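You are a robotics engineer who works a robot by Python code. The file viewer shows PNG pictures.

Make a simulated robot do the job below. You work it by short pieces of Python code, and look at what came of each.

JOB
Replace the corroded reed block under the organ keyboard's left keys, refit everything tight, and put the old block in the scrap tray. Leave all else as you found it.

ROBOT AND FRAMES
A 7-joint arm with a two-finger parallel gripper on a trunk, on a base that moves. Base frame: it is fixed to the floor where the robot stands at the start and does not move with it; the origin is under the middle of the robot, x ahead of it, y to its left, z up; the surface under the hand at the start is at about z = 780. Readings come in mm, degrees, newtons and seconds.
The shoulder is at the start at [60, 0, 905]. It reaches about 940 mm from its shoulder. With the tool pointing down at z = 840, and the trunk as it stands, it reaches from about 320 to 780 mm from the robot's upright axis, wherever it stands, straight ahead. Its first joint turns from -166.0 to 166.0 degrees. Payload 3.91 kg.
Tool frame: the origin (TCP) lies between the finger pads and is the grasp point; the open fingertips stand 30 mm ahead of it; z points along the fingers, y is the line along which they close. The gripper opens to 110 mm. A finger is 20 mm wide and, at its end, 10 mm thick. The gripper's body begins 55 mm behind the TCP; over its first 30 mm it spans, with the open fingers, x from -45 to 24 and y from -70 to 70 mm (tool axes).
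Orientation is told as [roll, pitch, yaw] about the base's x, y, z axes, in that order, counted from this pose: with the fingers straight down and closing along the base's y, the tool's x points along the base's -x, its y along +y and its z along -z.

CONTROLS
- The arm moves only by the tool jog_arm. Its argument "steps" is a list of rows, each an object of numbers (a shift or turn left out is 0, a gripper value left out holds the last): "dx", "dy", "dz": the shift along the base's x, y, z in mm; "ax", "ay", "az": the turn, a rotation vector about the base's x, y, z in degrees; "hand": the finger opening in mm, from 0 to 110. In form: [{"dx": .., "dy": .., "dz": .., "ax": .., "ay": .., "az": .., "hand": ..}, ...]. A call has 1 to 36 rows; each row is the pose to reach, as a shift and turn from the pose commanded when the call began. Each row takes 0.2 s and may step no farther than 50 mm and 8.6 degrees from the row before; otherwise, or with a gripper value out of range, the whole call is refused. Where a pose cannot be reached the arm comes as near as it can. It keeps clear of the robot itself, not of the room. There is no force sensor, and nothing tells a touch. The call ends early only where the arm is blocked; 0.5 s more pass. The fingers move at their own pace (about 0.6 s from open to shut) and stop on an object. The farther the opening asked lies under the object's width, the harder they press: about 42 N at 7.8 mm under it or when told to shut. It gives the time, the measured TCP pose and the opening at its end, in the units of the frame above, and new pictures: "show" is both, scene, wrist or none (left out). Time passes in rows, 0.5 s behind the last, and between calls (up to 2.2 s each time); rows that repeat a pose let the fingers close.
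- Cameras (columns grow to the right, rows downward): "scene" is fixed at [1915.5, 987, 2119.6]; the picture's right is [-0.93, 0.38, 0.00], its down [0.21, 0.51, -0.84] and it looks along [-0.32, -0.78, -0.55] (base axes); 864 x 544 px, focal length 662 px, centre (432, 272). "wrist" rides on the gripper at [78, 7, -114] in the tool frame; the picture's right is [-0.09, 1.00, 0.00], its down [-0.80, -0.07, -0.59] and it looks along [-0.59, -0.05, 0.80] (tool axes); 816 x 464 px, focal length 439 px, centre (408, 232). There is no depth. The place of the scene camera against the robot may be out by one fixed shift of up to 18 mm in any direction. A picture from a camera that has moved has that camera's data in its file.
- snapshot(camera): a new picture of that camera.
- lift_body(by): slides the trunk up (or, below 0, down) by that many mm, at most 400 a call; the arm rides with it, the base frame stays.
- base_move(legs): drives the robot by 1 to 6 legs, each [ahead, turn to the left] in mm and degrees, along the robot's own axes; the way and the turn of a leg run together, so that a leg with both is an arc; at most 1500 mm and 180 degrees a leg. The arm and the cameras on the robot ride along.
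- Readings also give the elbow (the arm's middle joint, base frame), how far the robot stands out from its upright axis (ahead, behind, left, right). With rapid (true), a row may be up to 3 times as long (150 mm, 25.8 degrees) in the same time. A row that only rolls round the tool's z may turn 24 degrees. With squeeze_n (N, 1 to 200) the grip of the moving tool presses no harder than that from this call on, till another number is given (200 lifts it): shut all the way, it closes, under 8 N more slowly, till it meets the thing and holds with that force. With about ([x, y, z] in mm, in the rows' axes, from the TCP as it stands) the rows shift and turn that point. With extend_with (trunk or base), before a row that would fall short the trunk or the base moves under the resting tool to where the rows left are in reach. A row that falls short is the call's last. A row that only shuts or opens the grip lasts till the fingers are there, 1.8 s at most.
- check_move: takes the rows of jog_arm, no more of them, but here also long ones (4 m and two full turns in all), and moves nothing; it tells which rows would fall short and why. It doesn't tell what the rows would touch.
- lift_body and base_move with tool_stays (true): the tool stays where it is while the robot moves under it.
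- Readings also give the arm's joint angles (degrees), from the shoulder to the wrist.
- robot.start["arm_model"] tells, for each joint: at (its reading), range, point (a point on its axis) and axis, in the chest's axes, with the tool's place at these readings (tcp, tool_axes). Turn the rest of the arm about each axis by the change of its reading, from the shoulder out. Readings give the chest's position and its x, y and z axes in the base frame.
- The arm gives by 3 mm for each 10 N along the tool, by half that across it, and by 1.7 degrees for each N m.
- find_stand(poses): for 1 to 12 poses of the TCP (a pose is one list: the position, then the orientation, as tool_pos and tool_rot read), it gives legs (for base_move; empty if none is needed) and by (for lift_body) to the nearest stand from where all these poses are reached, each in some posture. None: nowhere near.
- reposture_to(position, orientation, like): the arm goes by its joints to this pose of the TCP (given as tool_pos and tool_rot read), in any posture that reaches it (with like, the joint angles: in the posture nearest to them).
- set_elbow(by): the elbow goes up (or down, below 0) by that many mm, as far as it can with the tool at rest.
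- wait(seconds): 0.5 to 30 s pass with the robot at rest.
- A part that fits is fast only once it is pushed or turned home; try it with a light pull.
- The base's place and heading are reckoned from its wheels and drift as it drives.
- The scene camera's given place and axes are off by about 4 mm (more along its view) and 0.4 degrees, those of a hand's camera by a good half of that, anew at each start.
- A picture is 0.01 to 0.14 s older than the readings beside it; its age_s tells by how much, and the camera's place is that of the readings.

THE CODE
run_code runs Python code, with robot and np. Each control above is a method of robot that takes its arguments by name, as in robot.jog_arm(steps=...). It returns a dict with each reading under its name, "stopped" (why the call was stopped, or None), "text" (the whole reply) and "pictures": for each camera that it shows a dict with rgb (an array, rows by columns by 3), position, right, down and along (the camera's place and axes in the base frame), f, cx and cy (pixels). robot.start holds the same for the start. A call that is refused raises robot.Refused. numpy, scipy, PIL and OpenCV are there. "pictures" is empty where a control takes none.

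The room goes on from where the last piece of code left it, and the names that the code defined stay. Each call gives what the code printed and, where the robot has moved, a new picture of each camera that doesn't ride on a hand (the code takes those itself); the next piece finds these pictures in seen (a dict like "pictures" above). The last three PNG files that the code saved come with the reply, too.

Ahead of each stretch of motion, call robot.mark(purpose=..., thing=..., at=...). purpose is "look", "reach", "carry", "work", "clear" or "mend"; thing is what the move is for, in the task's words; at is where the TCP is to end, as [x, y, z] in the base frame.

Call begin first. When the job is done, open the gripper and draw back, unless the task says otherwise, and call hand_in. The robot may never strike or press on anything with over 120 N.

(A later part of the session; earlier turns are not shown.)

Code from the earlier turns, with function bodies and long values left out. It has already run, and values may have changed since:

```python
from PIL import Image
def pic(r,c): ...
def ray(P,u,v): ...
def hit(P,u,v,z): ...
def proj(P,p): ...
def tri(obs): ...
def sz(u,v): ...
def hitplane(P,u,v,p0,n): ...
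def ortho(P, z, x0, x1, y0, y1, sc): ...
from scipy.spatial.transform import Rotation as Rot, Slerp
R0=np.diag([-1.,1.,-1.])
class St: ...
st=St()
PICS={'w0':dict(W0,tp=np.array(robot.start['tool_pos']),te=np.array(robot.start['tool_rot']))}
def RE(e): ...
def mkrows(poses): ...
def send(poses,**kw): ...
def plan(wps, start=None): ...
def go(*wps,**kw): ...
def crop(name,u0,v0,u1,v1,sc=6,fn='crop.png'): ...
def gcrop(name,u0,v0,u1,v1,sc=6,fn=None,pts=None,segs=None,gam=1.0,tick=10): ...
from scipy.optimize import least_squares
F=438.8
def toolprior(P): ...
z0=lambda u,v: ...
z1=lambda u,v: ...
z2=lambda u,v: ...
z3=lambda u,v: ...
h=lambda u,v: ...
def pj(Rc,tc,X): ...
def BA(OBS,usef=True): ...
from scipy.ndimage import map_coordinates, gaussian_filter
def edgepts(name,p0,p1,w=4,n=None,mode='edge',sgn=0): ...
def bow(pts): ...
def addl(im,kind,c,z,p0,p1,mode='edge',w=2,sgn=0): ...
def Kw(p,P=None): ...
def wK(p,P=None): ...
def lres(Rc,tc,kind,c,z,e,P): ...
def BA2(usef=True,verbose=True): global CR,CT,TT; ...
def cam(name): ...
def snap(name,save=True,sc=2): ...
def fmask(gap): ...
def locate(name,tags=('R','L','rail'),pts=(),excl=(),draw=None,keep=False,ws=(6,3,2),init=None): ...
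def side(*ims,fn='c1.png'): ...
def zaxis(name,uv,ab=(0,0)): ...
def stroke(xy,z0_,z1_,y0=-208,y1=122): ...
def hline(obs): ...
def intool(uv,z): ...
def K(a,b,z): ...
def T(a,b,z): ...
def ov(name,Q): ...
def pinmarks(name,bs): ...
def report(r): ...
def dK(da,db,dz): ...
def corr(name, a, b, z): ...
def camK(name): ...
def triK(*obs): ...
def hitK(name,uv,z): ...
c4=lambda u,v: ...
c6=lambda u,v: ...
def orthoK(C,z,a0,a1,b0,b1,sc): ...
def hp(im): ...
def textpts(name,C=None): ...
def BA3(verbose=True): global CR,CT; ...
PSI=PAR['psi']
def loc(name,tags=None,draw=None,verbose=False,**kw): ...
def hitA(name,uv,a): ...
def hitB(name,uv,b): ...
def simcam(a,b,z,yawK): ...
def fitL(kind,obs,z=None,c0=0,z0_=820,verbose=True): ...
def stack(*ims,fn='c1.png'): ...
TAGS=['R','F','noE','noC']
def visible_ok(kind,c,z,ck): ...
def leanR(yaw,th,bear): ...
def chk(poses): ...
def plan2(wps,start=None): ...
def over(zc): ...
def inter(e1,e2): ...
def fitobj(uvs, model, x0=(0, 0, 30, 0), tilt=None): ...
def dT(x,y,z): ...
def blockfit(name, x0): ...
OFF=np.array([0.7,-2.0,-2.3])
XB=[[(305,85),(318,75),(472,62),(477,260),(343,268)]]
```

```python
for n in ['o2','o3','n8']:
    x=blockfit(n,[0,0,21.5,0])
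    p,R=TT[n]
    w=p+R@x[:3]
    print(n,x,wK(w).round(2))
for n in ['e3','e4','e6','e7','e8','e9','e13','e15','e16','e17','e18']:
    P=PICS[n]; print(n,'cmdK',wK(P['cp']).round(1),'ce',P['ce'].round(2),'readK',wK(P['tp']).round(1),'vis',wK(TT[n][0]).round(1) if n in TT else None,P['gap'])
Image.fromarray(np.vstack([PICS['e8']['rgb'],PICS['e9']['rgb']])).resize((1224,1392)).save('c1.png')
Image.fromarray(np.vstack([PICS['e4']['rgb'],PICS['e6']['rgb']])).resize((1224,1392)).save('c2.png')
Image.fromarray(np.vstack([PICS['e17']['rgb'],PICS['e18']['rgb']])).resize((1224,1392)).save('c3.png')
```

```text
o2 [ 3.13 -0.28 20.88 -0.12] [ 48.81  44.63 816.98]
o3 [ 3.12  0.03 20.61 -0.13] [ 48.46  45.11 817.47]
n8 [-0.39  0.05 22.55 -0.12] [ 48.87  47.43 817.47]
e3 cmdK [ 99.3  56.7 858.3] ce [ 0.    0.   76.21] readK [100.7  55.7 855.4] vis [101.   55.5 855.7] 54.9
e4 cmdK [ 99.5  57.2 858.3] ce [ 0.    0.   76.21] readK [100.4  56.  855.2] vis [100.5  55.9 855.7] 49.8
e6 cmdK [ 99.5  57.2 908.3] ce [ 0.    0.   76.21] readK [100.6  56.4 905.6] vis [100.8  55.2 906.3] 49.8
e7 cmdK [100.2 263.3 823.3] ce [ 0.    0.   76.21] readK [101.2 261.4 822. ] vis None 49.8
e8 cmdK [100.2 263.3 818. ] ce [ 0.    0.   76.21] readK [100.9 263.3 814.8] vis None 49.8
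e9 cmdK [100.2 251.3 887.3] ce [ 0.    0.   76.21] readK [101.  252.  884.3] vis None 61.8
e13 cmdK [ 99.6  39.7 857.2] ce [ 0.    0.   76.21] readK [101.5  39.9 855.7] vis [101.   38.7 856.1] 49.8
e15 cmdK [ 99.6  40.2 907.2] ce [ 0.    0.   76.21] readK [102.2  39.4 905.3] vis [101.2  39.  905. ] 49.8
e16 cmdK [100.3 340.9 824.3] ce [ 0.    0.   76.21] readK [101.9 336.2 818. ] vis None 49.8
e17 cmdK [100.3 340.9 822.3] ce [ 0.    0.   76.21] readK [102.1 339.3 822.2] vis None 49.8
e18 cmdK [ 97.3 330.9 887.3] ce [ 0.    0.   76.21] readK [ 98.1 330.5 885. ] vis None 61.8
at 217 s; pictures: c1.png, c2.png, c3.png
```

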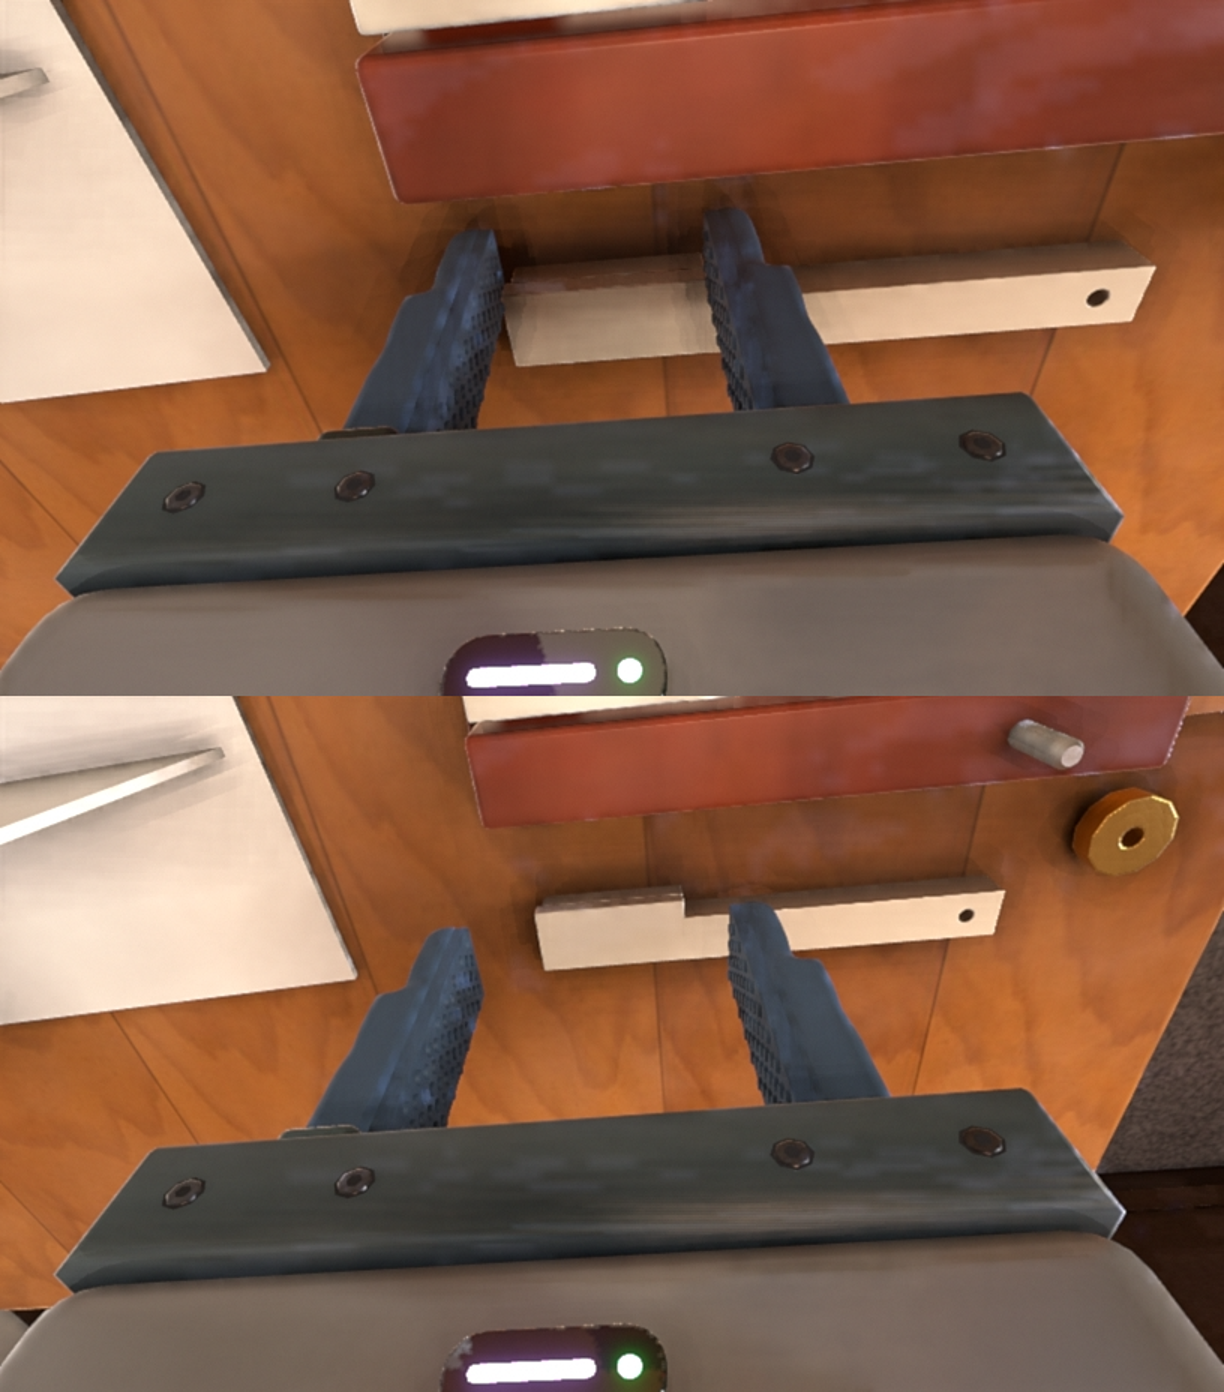

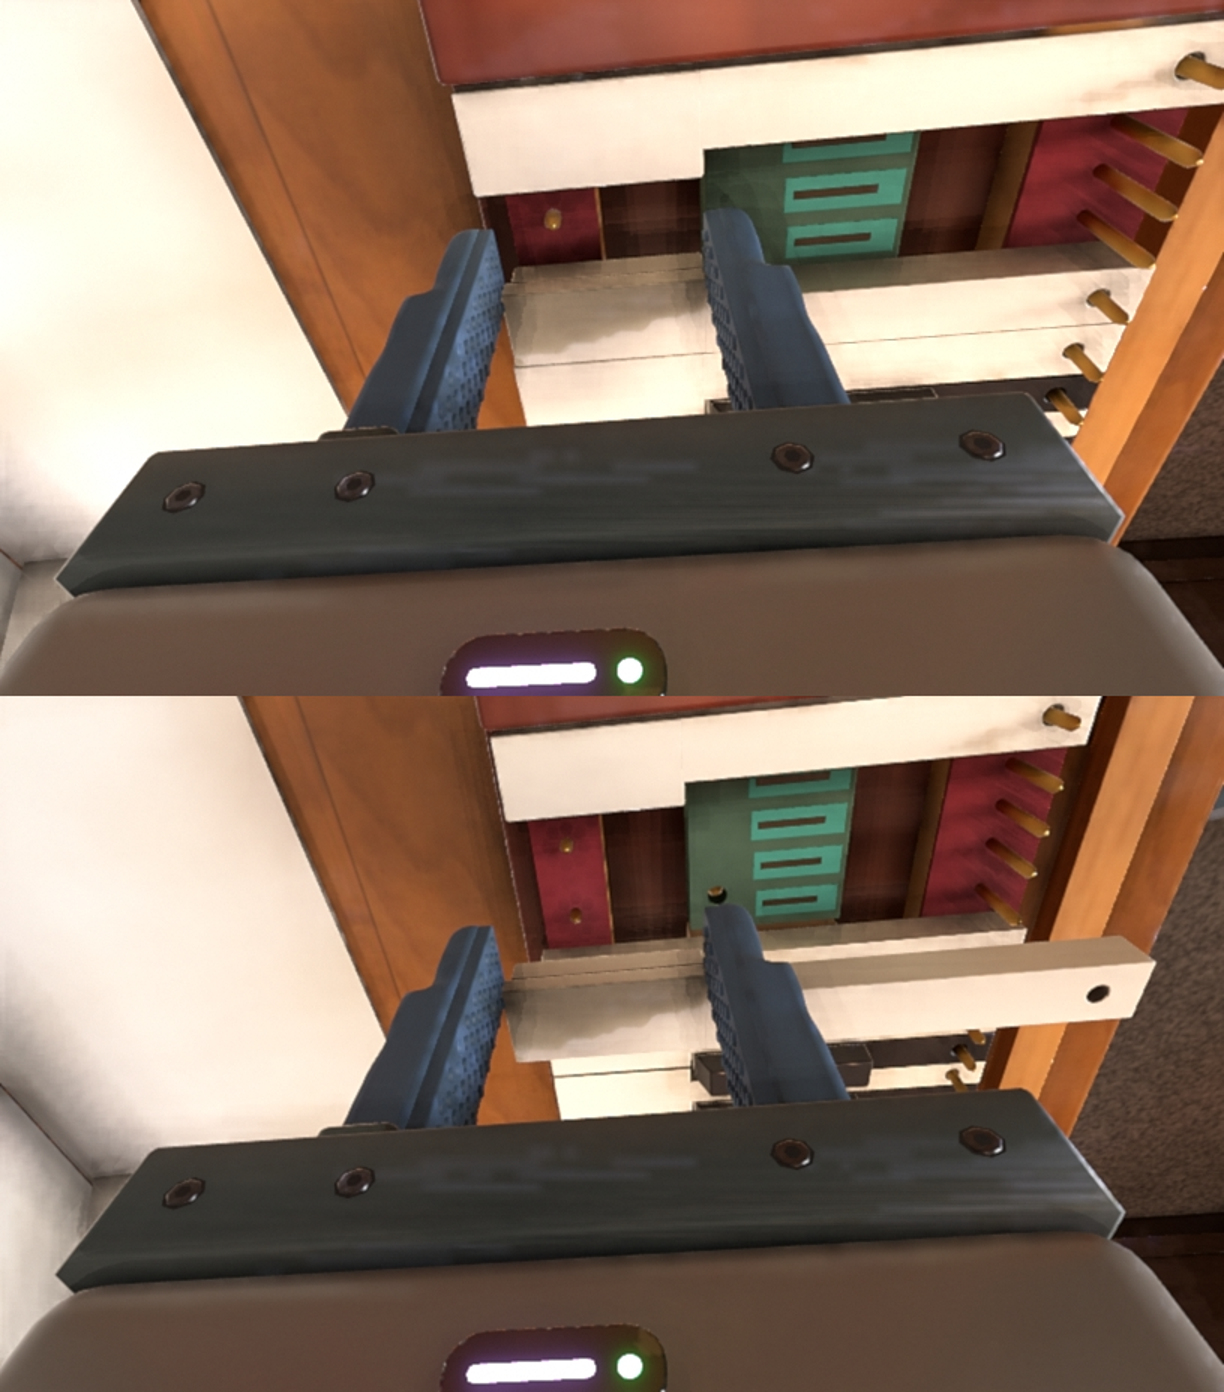

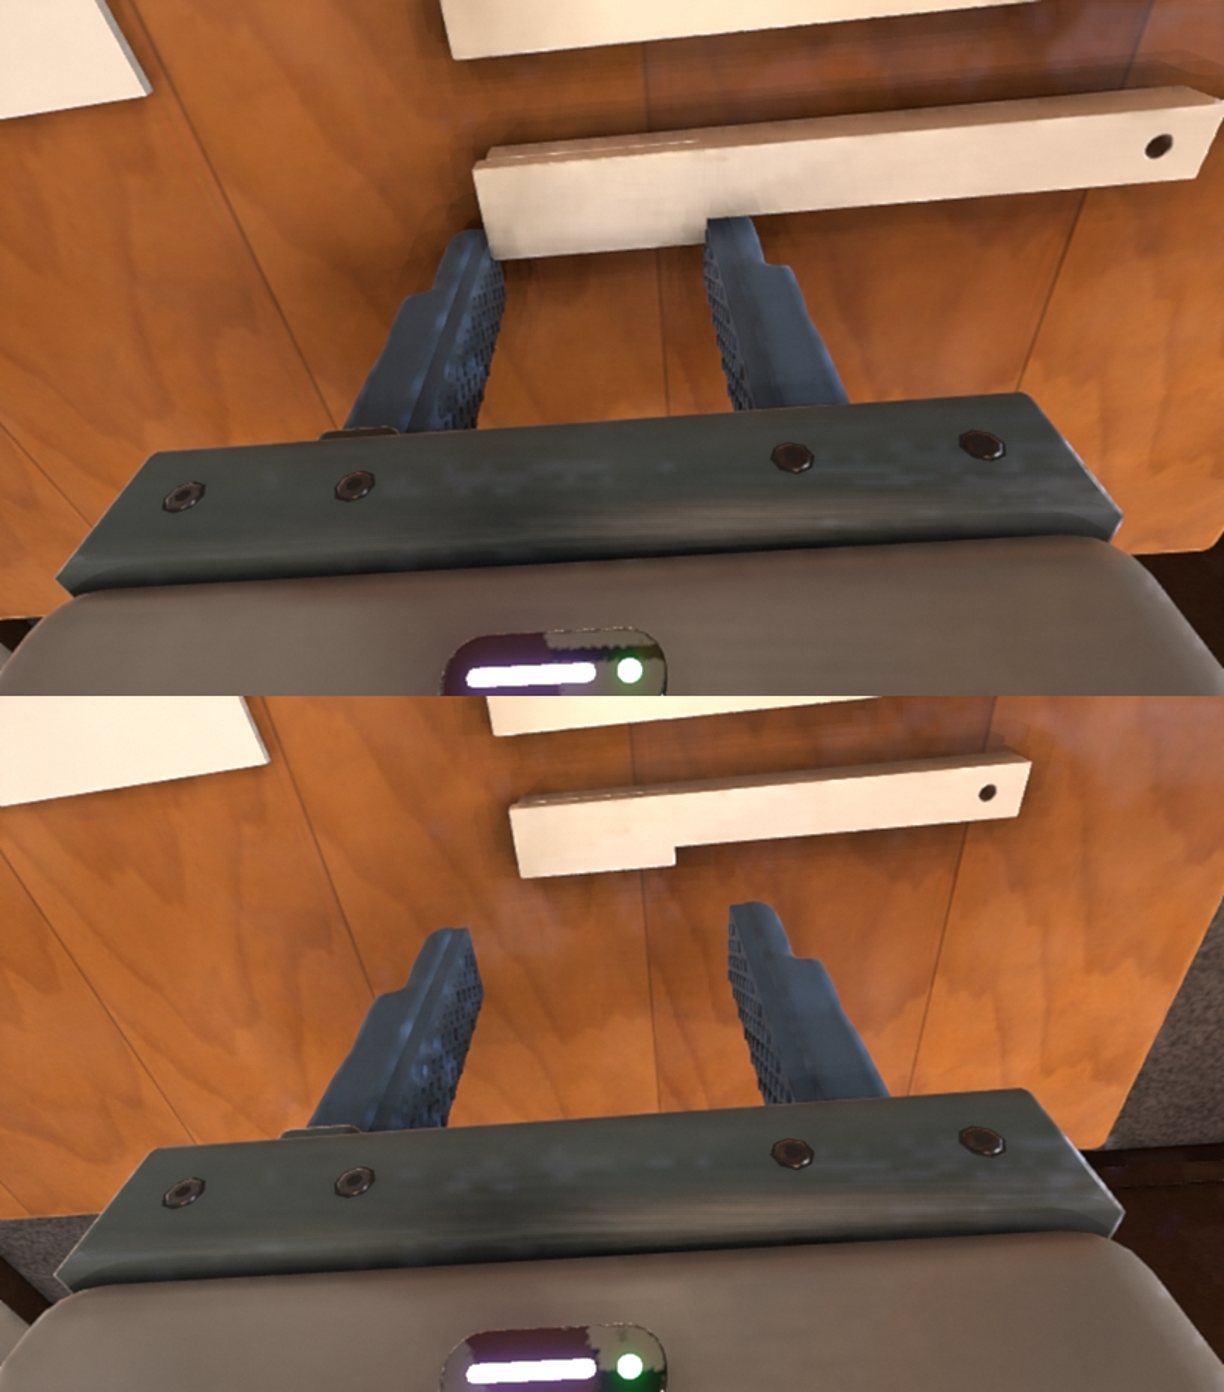

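```python
KEYS={
 'E':dict(z=832.3,hole=(-20,74.3),segs=[((126.5,61),(126.5,81.5)),((124,82.45),(-29,82.45)),((-31,81),(-31,67.5)),((-29,66.3),(72,66.3)),((75.7,61),(75.7,65.5)),((78,60.1),(124,60.1))]),
 'C':dict(z=832.3,hole=(-20,20.9),segs=[((126.5,14),(126.5,34)),((124,12.86),(-29,12.86)),((-31,14),(-31,28)),((-29,28.95),(72,28.95)),((75.7,30),(75.7,34.5)),((78,35.24),(124,35.24))]),
 'D':dict(z=832.3,hole=(-20,47.65),segs=[((-29,42.65),(72,42.65)),((-29,52.65),(72,52.65)),((-31,43.5),(-31,51.8)),((78,36.45),(124,36.45)),((78,58.85),(124,58.85))]),
}
def radial(name,c,uvs,w=2.0):
    img=PICS[name]['rgb'].astype(float);out=[];s=np.arange(-w-1,w+1.01,0.25)
    for p in uvs:
        nn=(p-c)/np.linalg.norm(p-c);G=p[None]+s[:,None]*nn
        pr=np.stack([map_coordinates(img[...,k],[G[:,1]-.5,G[:,0]-.5],order=1,mode='nearest') for k in range(3)],1)
        pr=gaussian_filter(pr,(2,0));g=np.linalg.norm(np.gradient(pr,axis=0),axis=1);i=4+np.argmax(g[4:-4]);out.append(p+nn*s[i])
    return np.array(out)
def keycam(x):
    R=Rot.from_euler('xyz',[x[4],x[5],x[3]],degrees=True).as_matrix()@R0
    return R@CR,x[:3]+R@CT
def keyfit(name,key,x0,holeuv=None,ws=(6,3,2,2),tilt=0.1,draw=None,rh=2.65,usehole=True,skip=(),pr=True):
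    M=KEYS[key];m=fmask(PICS[name]['gap']);x=np.array([*x0,0,0][:6],float);Z=M['z']
    if holeuv is not None:
        s=least_squares(lambda d:pj(*keycam(x+[d[0],d[1],0,0,0,0]),[*M['hole'],Z])[0]-holeuv,[0,0]);x[:2]+=s.x
    th=np.linspace(0,2*np.pi,16,endpoint=False);circ=np.c_[M['hole'][0]+rh*np.cos(th),M['hole'][1]+rh*np.sin(th),np.full(16,Z)]
    for w in ws:
        Rc,tc=keycam(x);L=[]
        for j,sg in enumerate(M['segs']):
            if j in skip: continue
            A=np.array([*sg[0],Z][:3]);B=np.array([*sg[1],Z][:3]);n=max(3,int(np.linalg.norm(B-A)*2));Q=A+(B-A)*np.linspace(0,1,n)[:,None]
            uv=pj(Rc,tc,Q);ok=(((Q-tc)@Rc)[:,2]>20)&(uv[:,0]>6)&(uv[:,0]<810)&(uv[:,1]>5)&(uv[:,1]<456)
            ok[ok]=m[uv[ok,1].astype(int),uv[ok,0].astype(int)]==0;idx=np.where(ok)[0]
            for run in np.split(idx,np.where(np.diff(idx)>1)[0]+1):
                if len(run)>=6: L.append((A,B,edgepts(name,uv[run[0]],uv[run[-1]],w=w),j))
        hc=None
        if usehole:
            c=pj(Rc,tc,[*M['hole'],Z])[0]
            if 8<c[0]<808 and 8<c[1]<450: hc=radial(name,c,pj(Rc,tc,circ),w=min(w,3))
        def res(x,det=False):
            Rc,tc=keycam(x);r=[x[4:]/tilt,[(x[2]-x0[2])/5]];D=[]
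            for A,B,e,j in L:
                uv=pj(Rc,tc,[A,B]) ;t=uv[1]-uv[0];t/=np.linalg.norm(t);d=(e-uv[0])@[-t[1],t[0]];D.append((j,round(float(np.median(d)),1)));d=d/0.4
                r.append(np.sign(d)*np.sqrt(np.log1p(d*d))*min(1,np.sqrt(6/len(e))))
            if hc is not None:
                dd=(np.c_[(hc-[408,232])/F,np.ones(16)])@Rc.T;Pq=tc+dd*((Z-tc[2])/dd[:,2:]);d=np.linalg.norm(Pq[:,:2]-M['hole'],axis=1);D.append(('r',round(float(np.median(d)),2),round(float(d.std()),2)));d=(d-np.median(d))/0.15
                r.append(np.sign(d)*np.sqrt(np.log1p(d*d)))
            return D if det else np.concatenate(r)
        x=least_squares(res,x).x
    if pr: print(name,key,'equiv',x.round(2),res(x,True))
    if draw: gcrop(name,0,0,816,330,2,draw,pts=np.vstack([l[2] for l in L]+([hc] if hc is not None else [])),tick=50)
    return x
keyfit('e6','E',[100.6,55.9,855.7,90],draw='c1.png');keyfit('e7','E',[100.6,55.9,855.7,90]);keyfit('e8','E',[100.6,55.9,855.7,90])
x=keyfit('e9','E',[100.6,44,924,90],holeuv=(644,146.5),draw='c2.png'); print(wK(toolprior(PICS['e9'])[0])-x[:3])
keyfit('e15','C',[101.1,39.2,856,90]);keyfit('e17','C',[101.1,39.2,856,90])
x=keyfit('e18','C',[98,30,924,90],holeuv=(658.5,64.5),draw='c3.png'); print(wK(toolprior(PICS['e18'])[0])-x[:3])
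```

```text
e6 E equiv [101.29  55.12 855.67  90.04   0.02  -0.01] [(0, -0.0), (1, -0.1), (1, 0.2), (2, -0.2), (3, -0.1), (5, 0.0), ('r', 2.48, 0.1)]
e7 E equiv [101.17  54.92 855.65  89.92   0.    -0.03] [(0, 0.0), (1, -0.2), (1, -0.1), (2, -0.2), (3, 0.0), (5, -0.8), ('r', 2.48, 0.09)]
e8 E equiv [101.16  54.94 855.62  89.93   0.01  -0.03] [(0, 0.1), (1, -0.1), (1, -0.1), (2, -0.2), (3, 0.0), (5, -0.7), ('r', 2.48, 0.08)]
e9 E equiv [101.3   43.31 924.37  90.02   0.03   0.02] [(0, 0.0), (1, 0.1), (1, 0.0), (2, -0.1), (3, 0.1), (3, 0.2), (4, -0.1), (5, 0.1), ('r', 2.37, 0.06)]
[ -0.42606039 208.59333005 -40.44100894]
e15 C equiv [101.16  39.8  855.88  90.11   0.02  -0.01] [(0, 0.0), (1, -0.0), (2, 0.3), (3, -0.2), (5, 0.1), ('r', 2.51, 0.11)]
e17 C equiv [101.14  39.83 855.77  90.12   0.04   0.  ] [(0, 0.0), (1, -0.1), (2, 0.3), (3, -0.2), (5, 0.0), ('r', 2.55, 0.08)]
e18 C equiv [ 98.84  30.93 924.83  90.11   0.04   0.01] [(0, 0.0), (1, -0.1), (2, 0.1), (3, -0.3), (4, -0.2), (5, -0.0), ('r', 2.43, 0.05)]
[ -1.24255188 299.92288666 -39.23036187]
at 217 s; pictures: c1.png, c2.png, c3.png
```

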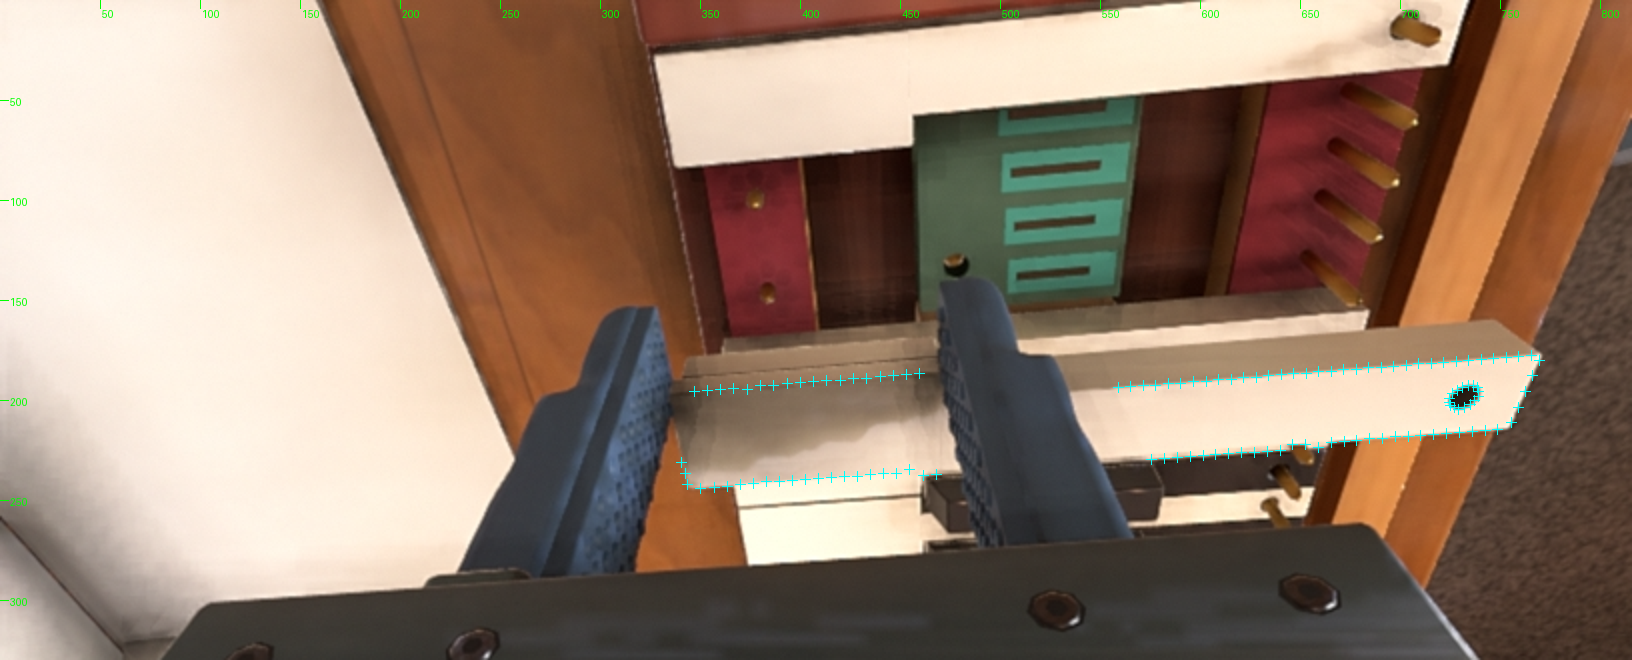

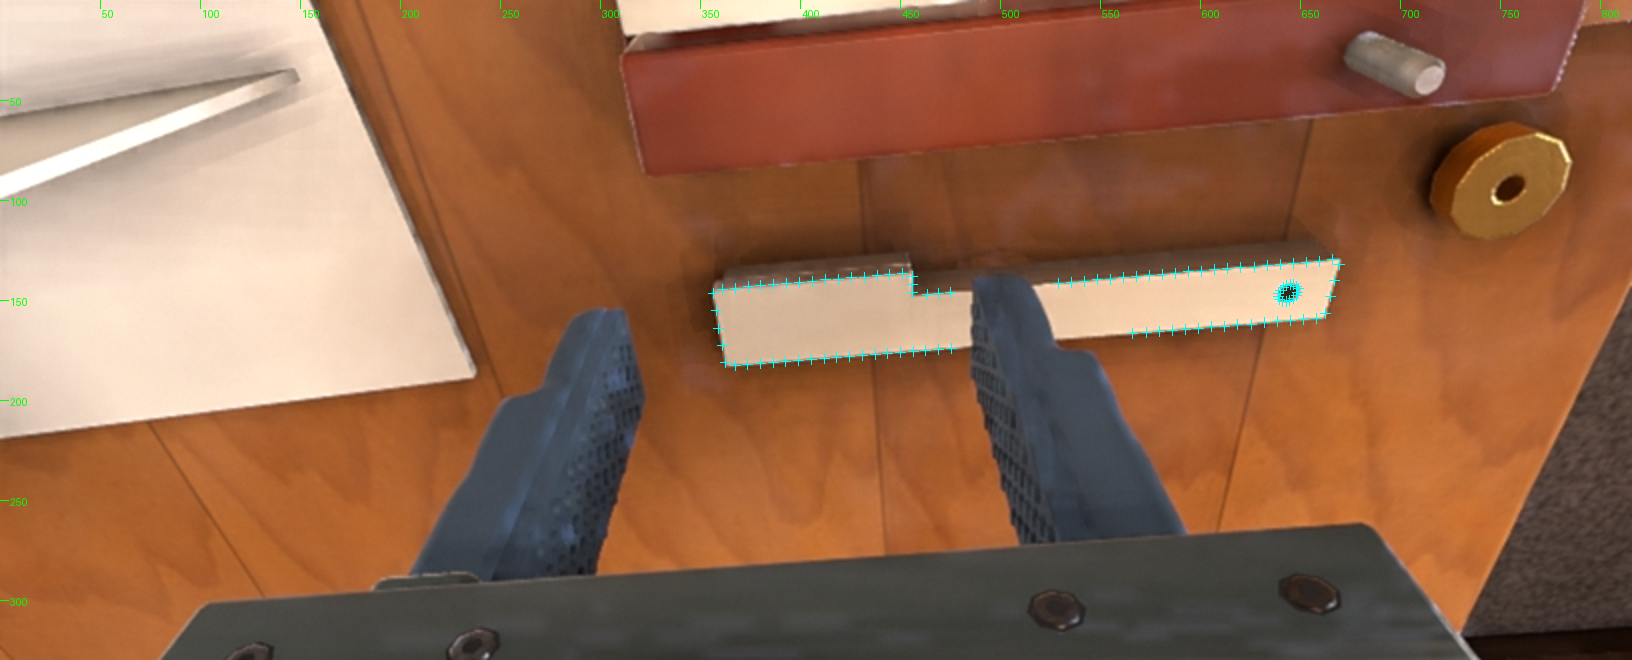

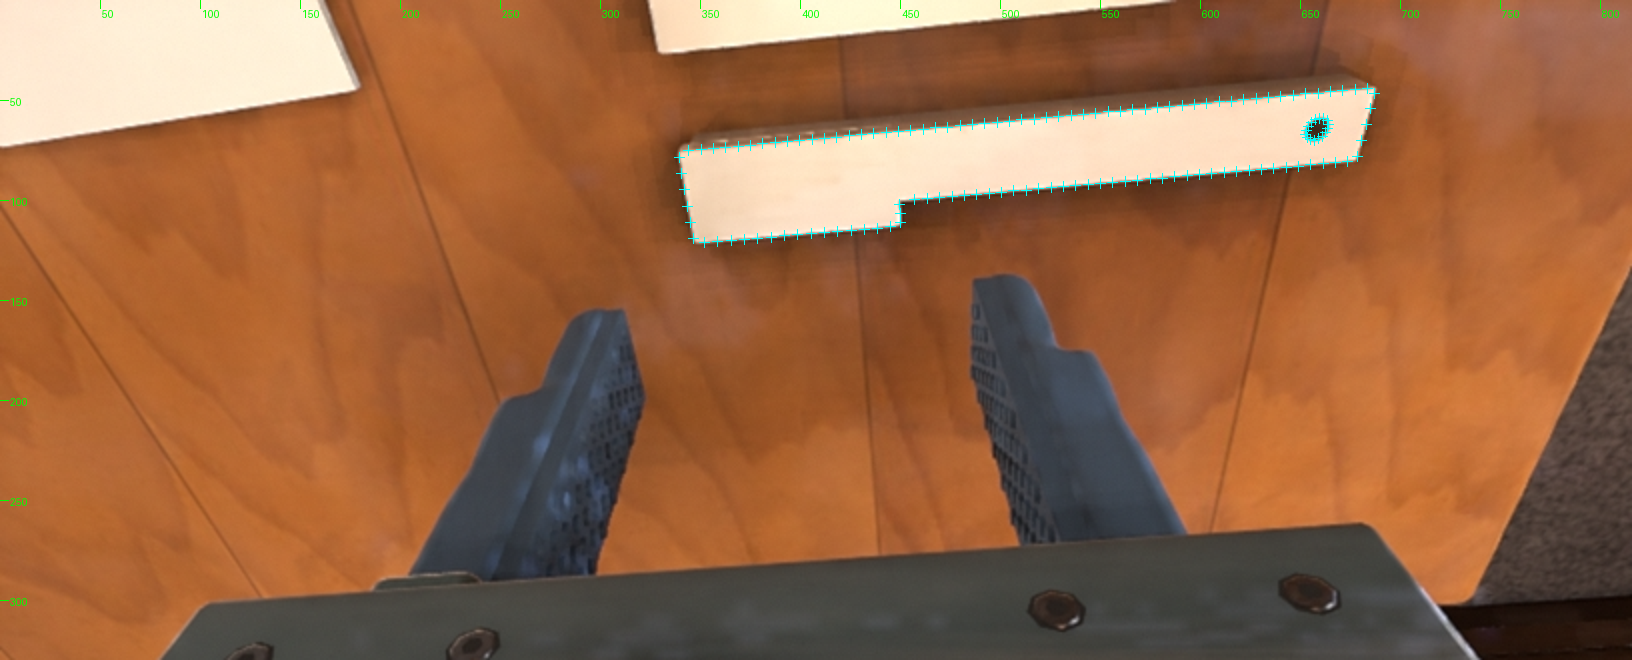

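```python
robot.mark(purpose='clear',thing='new reed block',at=Kw([50,50,885]).tolist())
ps=plan([(st.p+[0,0,4],None,62,10),(None,None,62)])
ps+=plan([(K(49,47.5,862),None,62,20),(K(55,60,888),PSI+90,62,30)],start=ps[-1])
send(ps)
snap('f1')
robot.mark(purpose='reach',thing='white key E',at=Kw([100.8,263.7,816]).tolist())
go((K(95,235,886),PSI+90,62,45),(K(100.8,260,862),None,62,35),(K(100.8,262.5,836),None,62,15),(K(100.8,262.5,829),None,62,4))
snap('f2')
x=keyfit('f2','E',[101.2,54,868.5,90])
```

```text
t 218.1 pos [512.8, -157.9, 887.6] rot [0.0, 0.1, 76.6] gap 62.6 | err [ 1.9  0.6 -2.7] [-0.1  0.   0.4] | J [15.9, 20.3, -4.3, 103.2, 1.7, 56.5, -97.4] chest [-0.1, 0.1, 909.7] stop None
f1 prior-cmd [ 1.9  0.3 -2.5]
t 220.4 pos [604.7, 25.3, 828.3] rot [0.0, 0.0, 76.5] gap 62.6 | err [ 1.  -1.9 -3. ] [0.  0.  0.3] | J [-3.3, 33.1, -1.0, 92.9, 0.7, 53.9, -74.4] chest [-0.2, -0.1, 911.7] stop None
f2 prior-cmd [ 0.8 -1.7 -2.4]
f2 E equiv [100.6   54.57 869.34  90.21   0.03   0.  ] [(0, 0.1), (1, -0.0), (1, 0.0), (2, -0.2), (3, 0.1), (4, -0.2), (5, -0.1), ('r', 2.47, 0.07)]
at 220 s; pictures: scene, f1.png, f2.png
```

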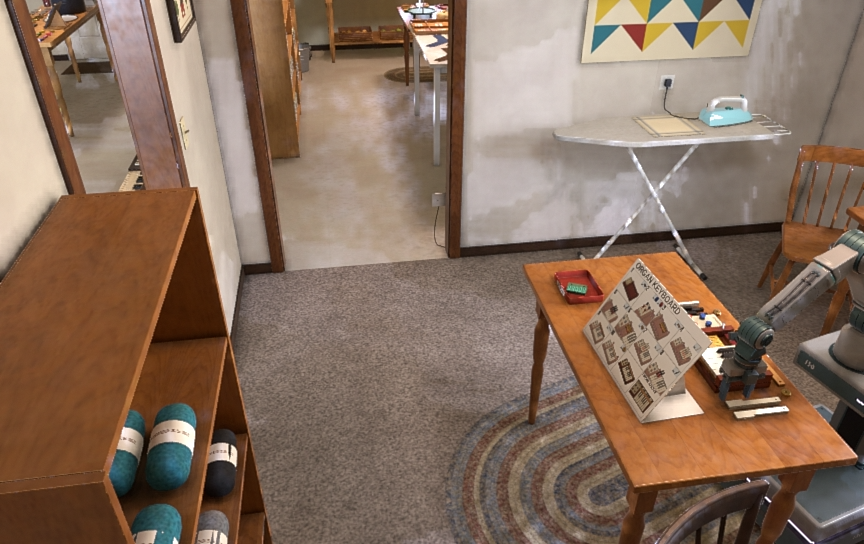

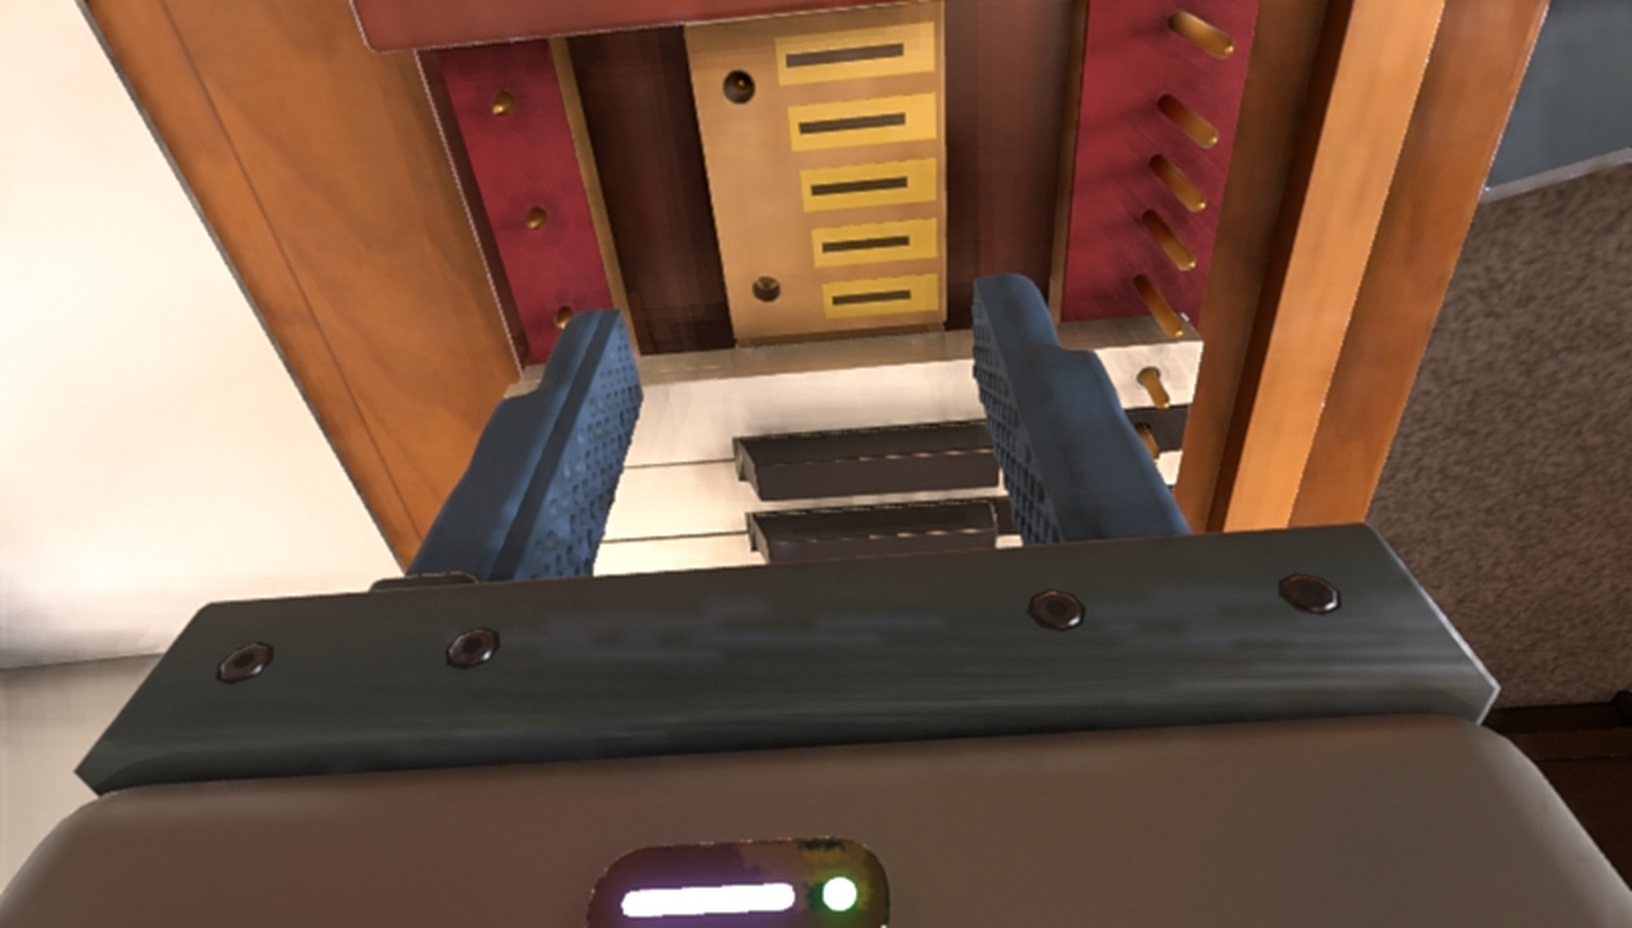

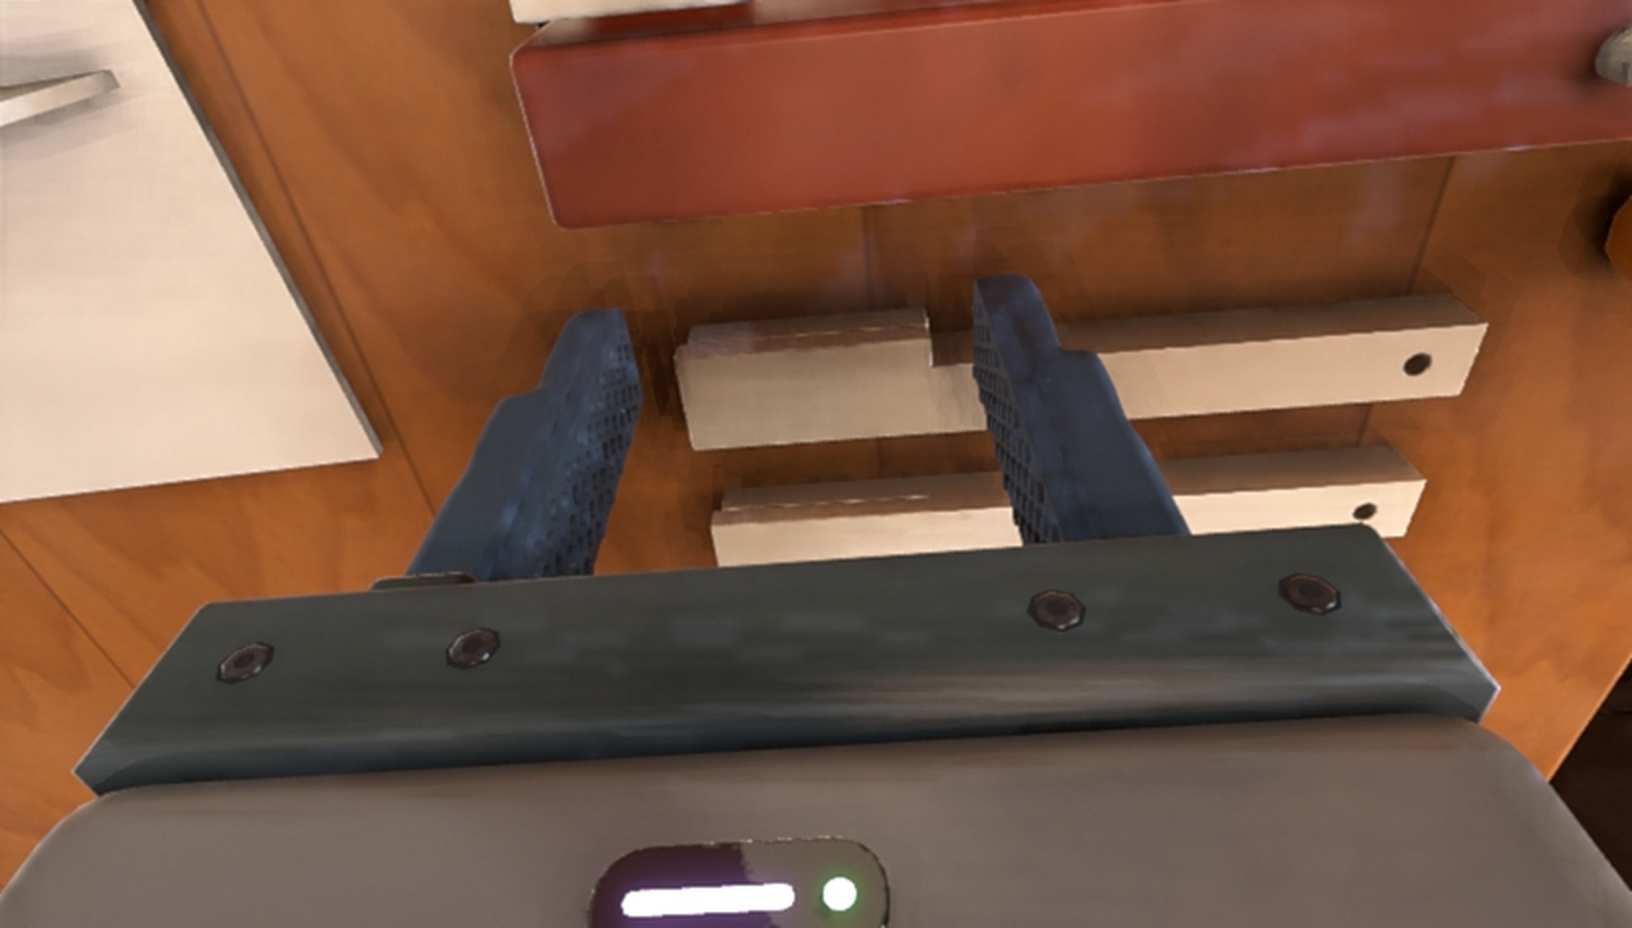

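```python
go((st.p+dK(0.5,0.4,-13.6),None,58,5))
snap('f3')
x=keyfit('f3','E',[101.2,55,855.7,90])
```

```text
t 221.4 pos [605.4, 26.3, 815.5] rot [-0.1, 0.1, 76.0] gap 57.7 | err [ 1.2 -1.2 -2.2] [-0.1 -0.1 -0.2] | J [-3.5, 34.3, -1.0, 93.4, 0.7, 52.2, -73.9] chest [-0.2, -0.1, 911.8] stop None
f3 prior-cmd [ 0.2 -1.3 -1.9]
f3 E equiv [100.83  55.45 855.78  89.7   -0.02   0.  ] [(0, -0.1), (1, -0.0), (1, 0.0), (2, -0.3), (3, 0.1), (4, 0.3), (5, -0.1), ('r', 2.49, 0.1)]
at 221 s; pictures: scene, f3.png
```

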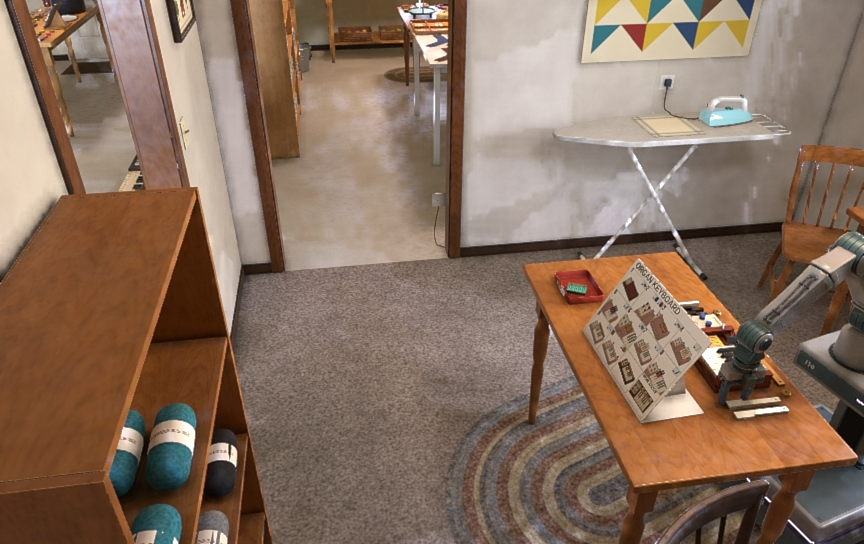

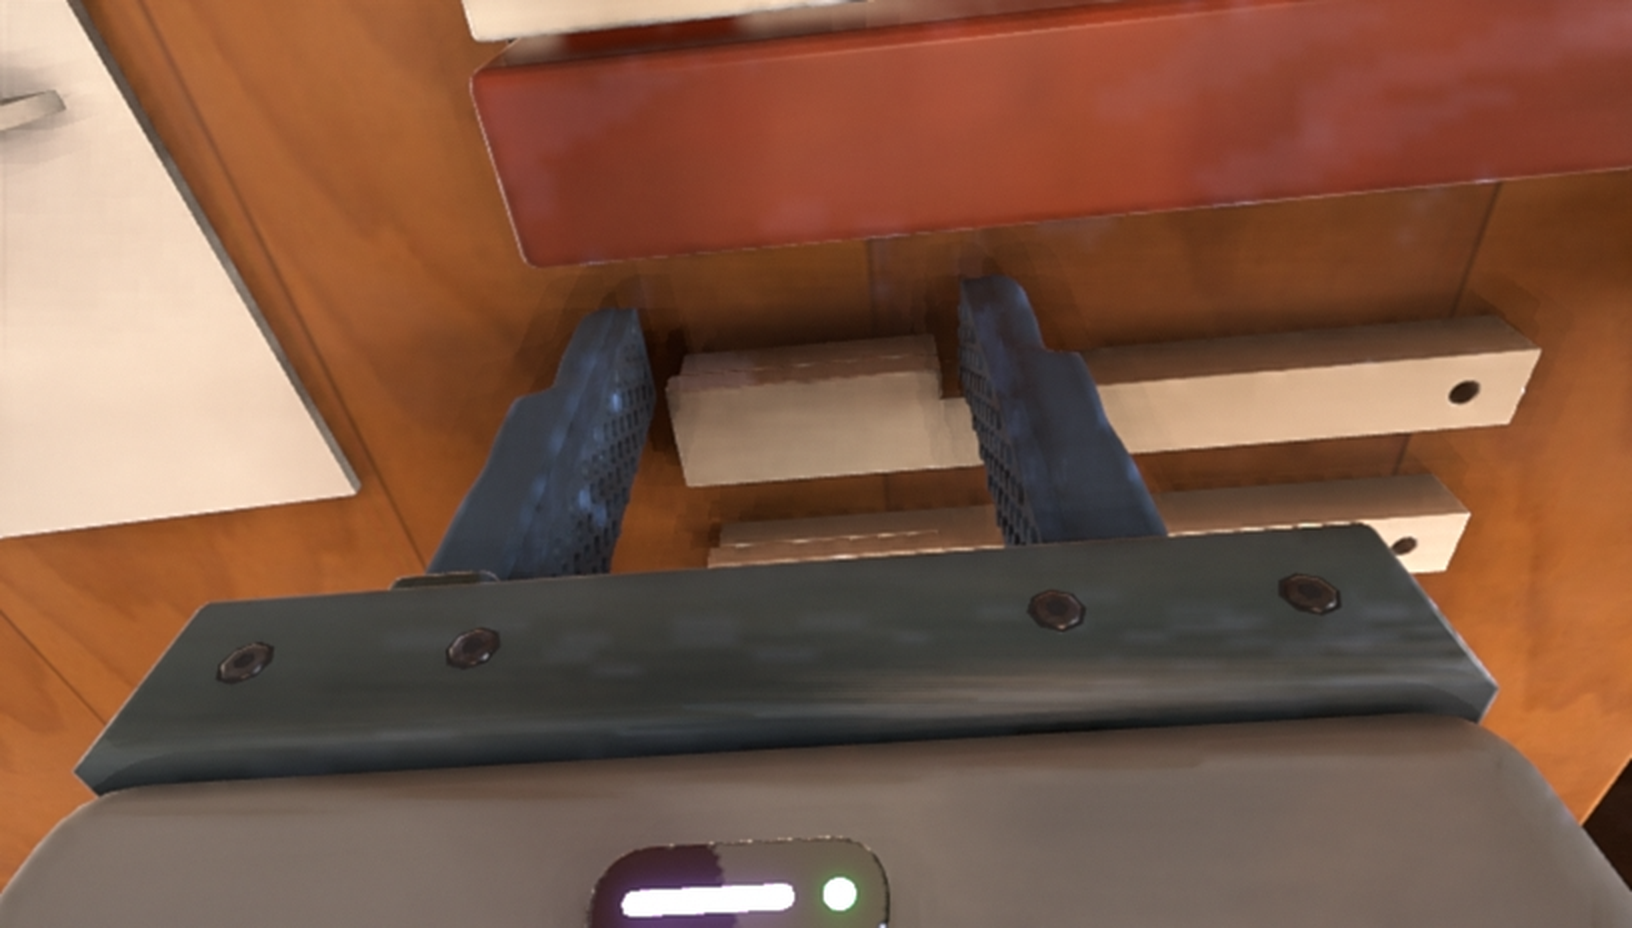

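```python
go((None,None,0))
snap('f4',save=False);x=keyfit('f4','E',[101.2,55,855.7,90])
robot.mark(purpose='carry',thing='white key E',at=Kw([101.2,55.1,855.7]).tolist())
if 48.5<st.last['finger_gap']<51:
    go((st.p+[0,0,8],None,0,8),(K(101,258,865),None,0,30),(K(101,240,902),None,0,35),(K(101.2,200,905),None,0,40),(K(101.2,80,900),None,0,42),(K(101.2,56,893),None,0,18),(K(101.2,55.1,887),None,0,3))
    snap('f5');x=keyfit('f5','E',[101.2,55,855.7,90])
```

```text
t 222.4 pos [605.4, 26.1, 815.4] rot [-0.2, 0.2, 76.0] gap 49.8 | err [ 1.2 -1.4 -2.3] [-0.2 -0.1 -0.2] | J [-3.5, 34.2, -1.1, 93.5, 0.6, 52.1, -73.8] chest [-0.2, -0.2, 911.8] stop None
f4 prior-cmd [ 0.2 -1.5 -2. ]
f4 E equiv [101.25  55.49 855.32  89.68  -0.     0.02] [(0, 0.1), (1, -0.0), (1, 0.1), (2, -0.1), (3, 0.1), (5, -0.4), ('r', 2.49, 0.08)]
t 225.7 pos [553.8, -175.6, 888.2] rot [-0.2, 0.2, 76.0] gap 49.8 | err [-0.8 -1.3 -1.1] [-0.2 -0.1 -0.2] | J [15.7, 26.4, -5.2, 93.9, 2.6, 59.7, -97.7] chest [-0.1, -0.2, 911.4] stop None
f5 prior-cmd [-1.1 -1.6 -1.4]
f5 E equiv [101.26  55.58 855.21  89.7    0.02   0.02] [(0, 0.1), (1, 1.1), (1, 0.2), (2, -0.2), (3, 0.1), (5, 0.0), ('r', 2.52, 0.08)]
at 226 s; pictures: scene, f5.png
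```

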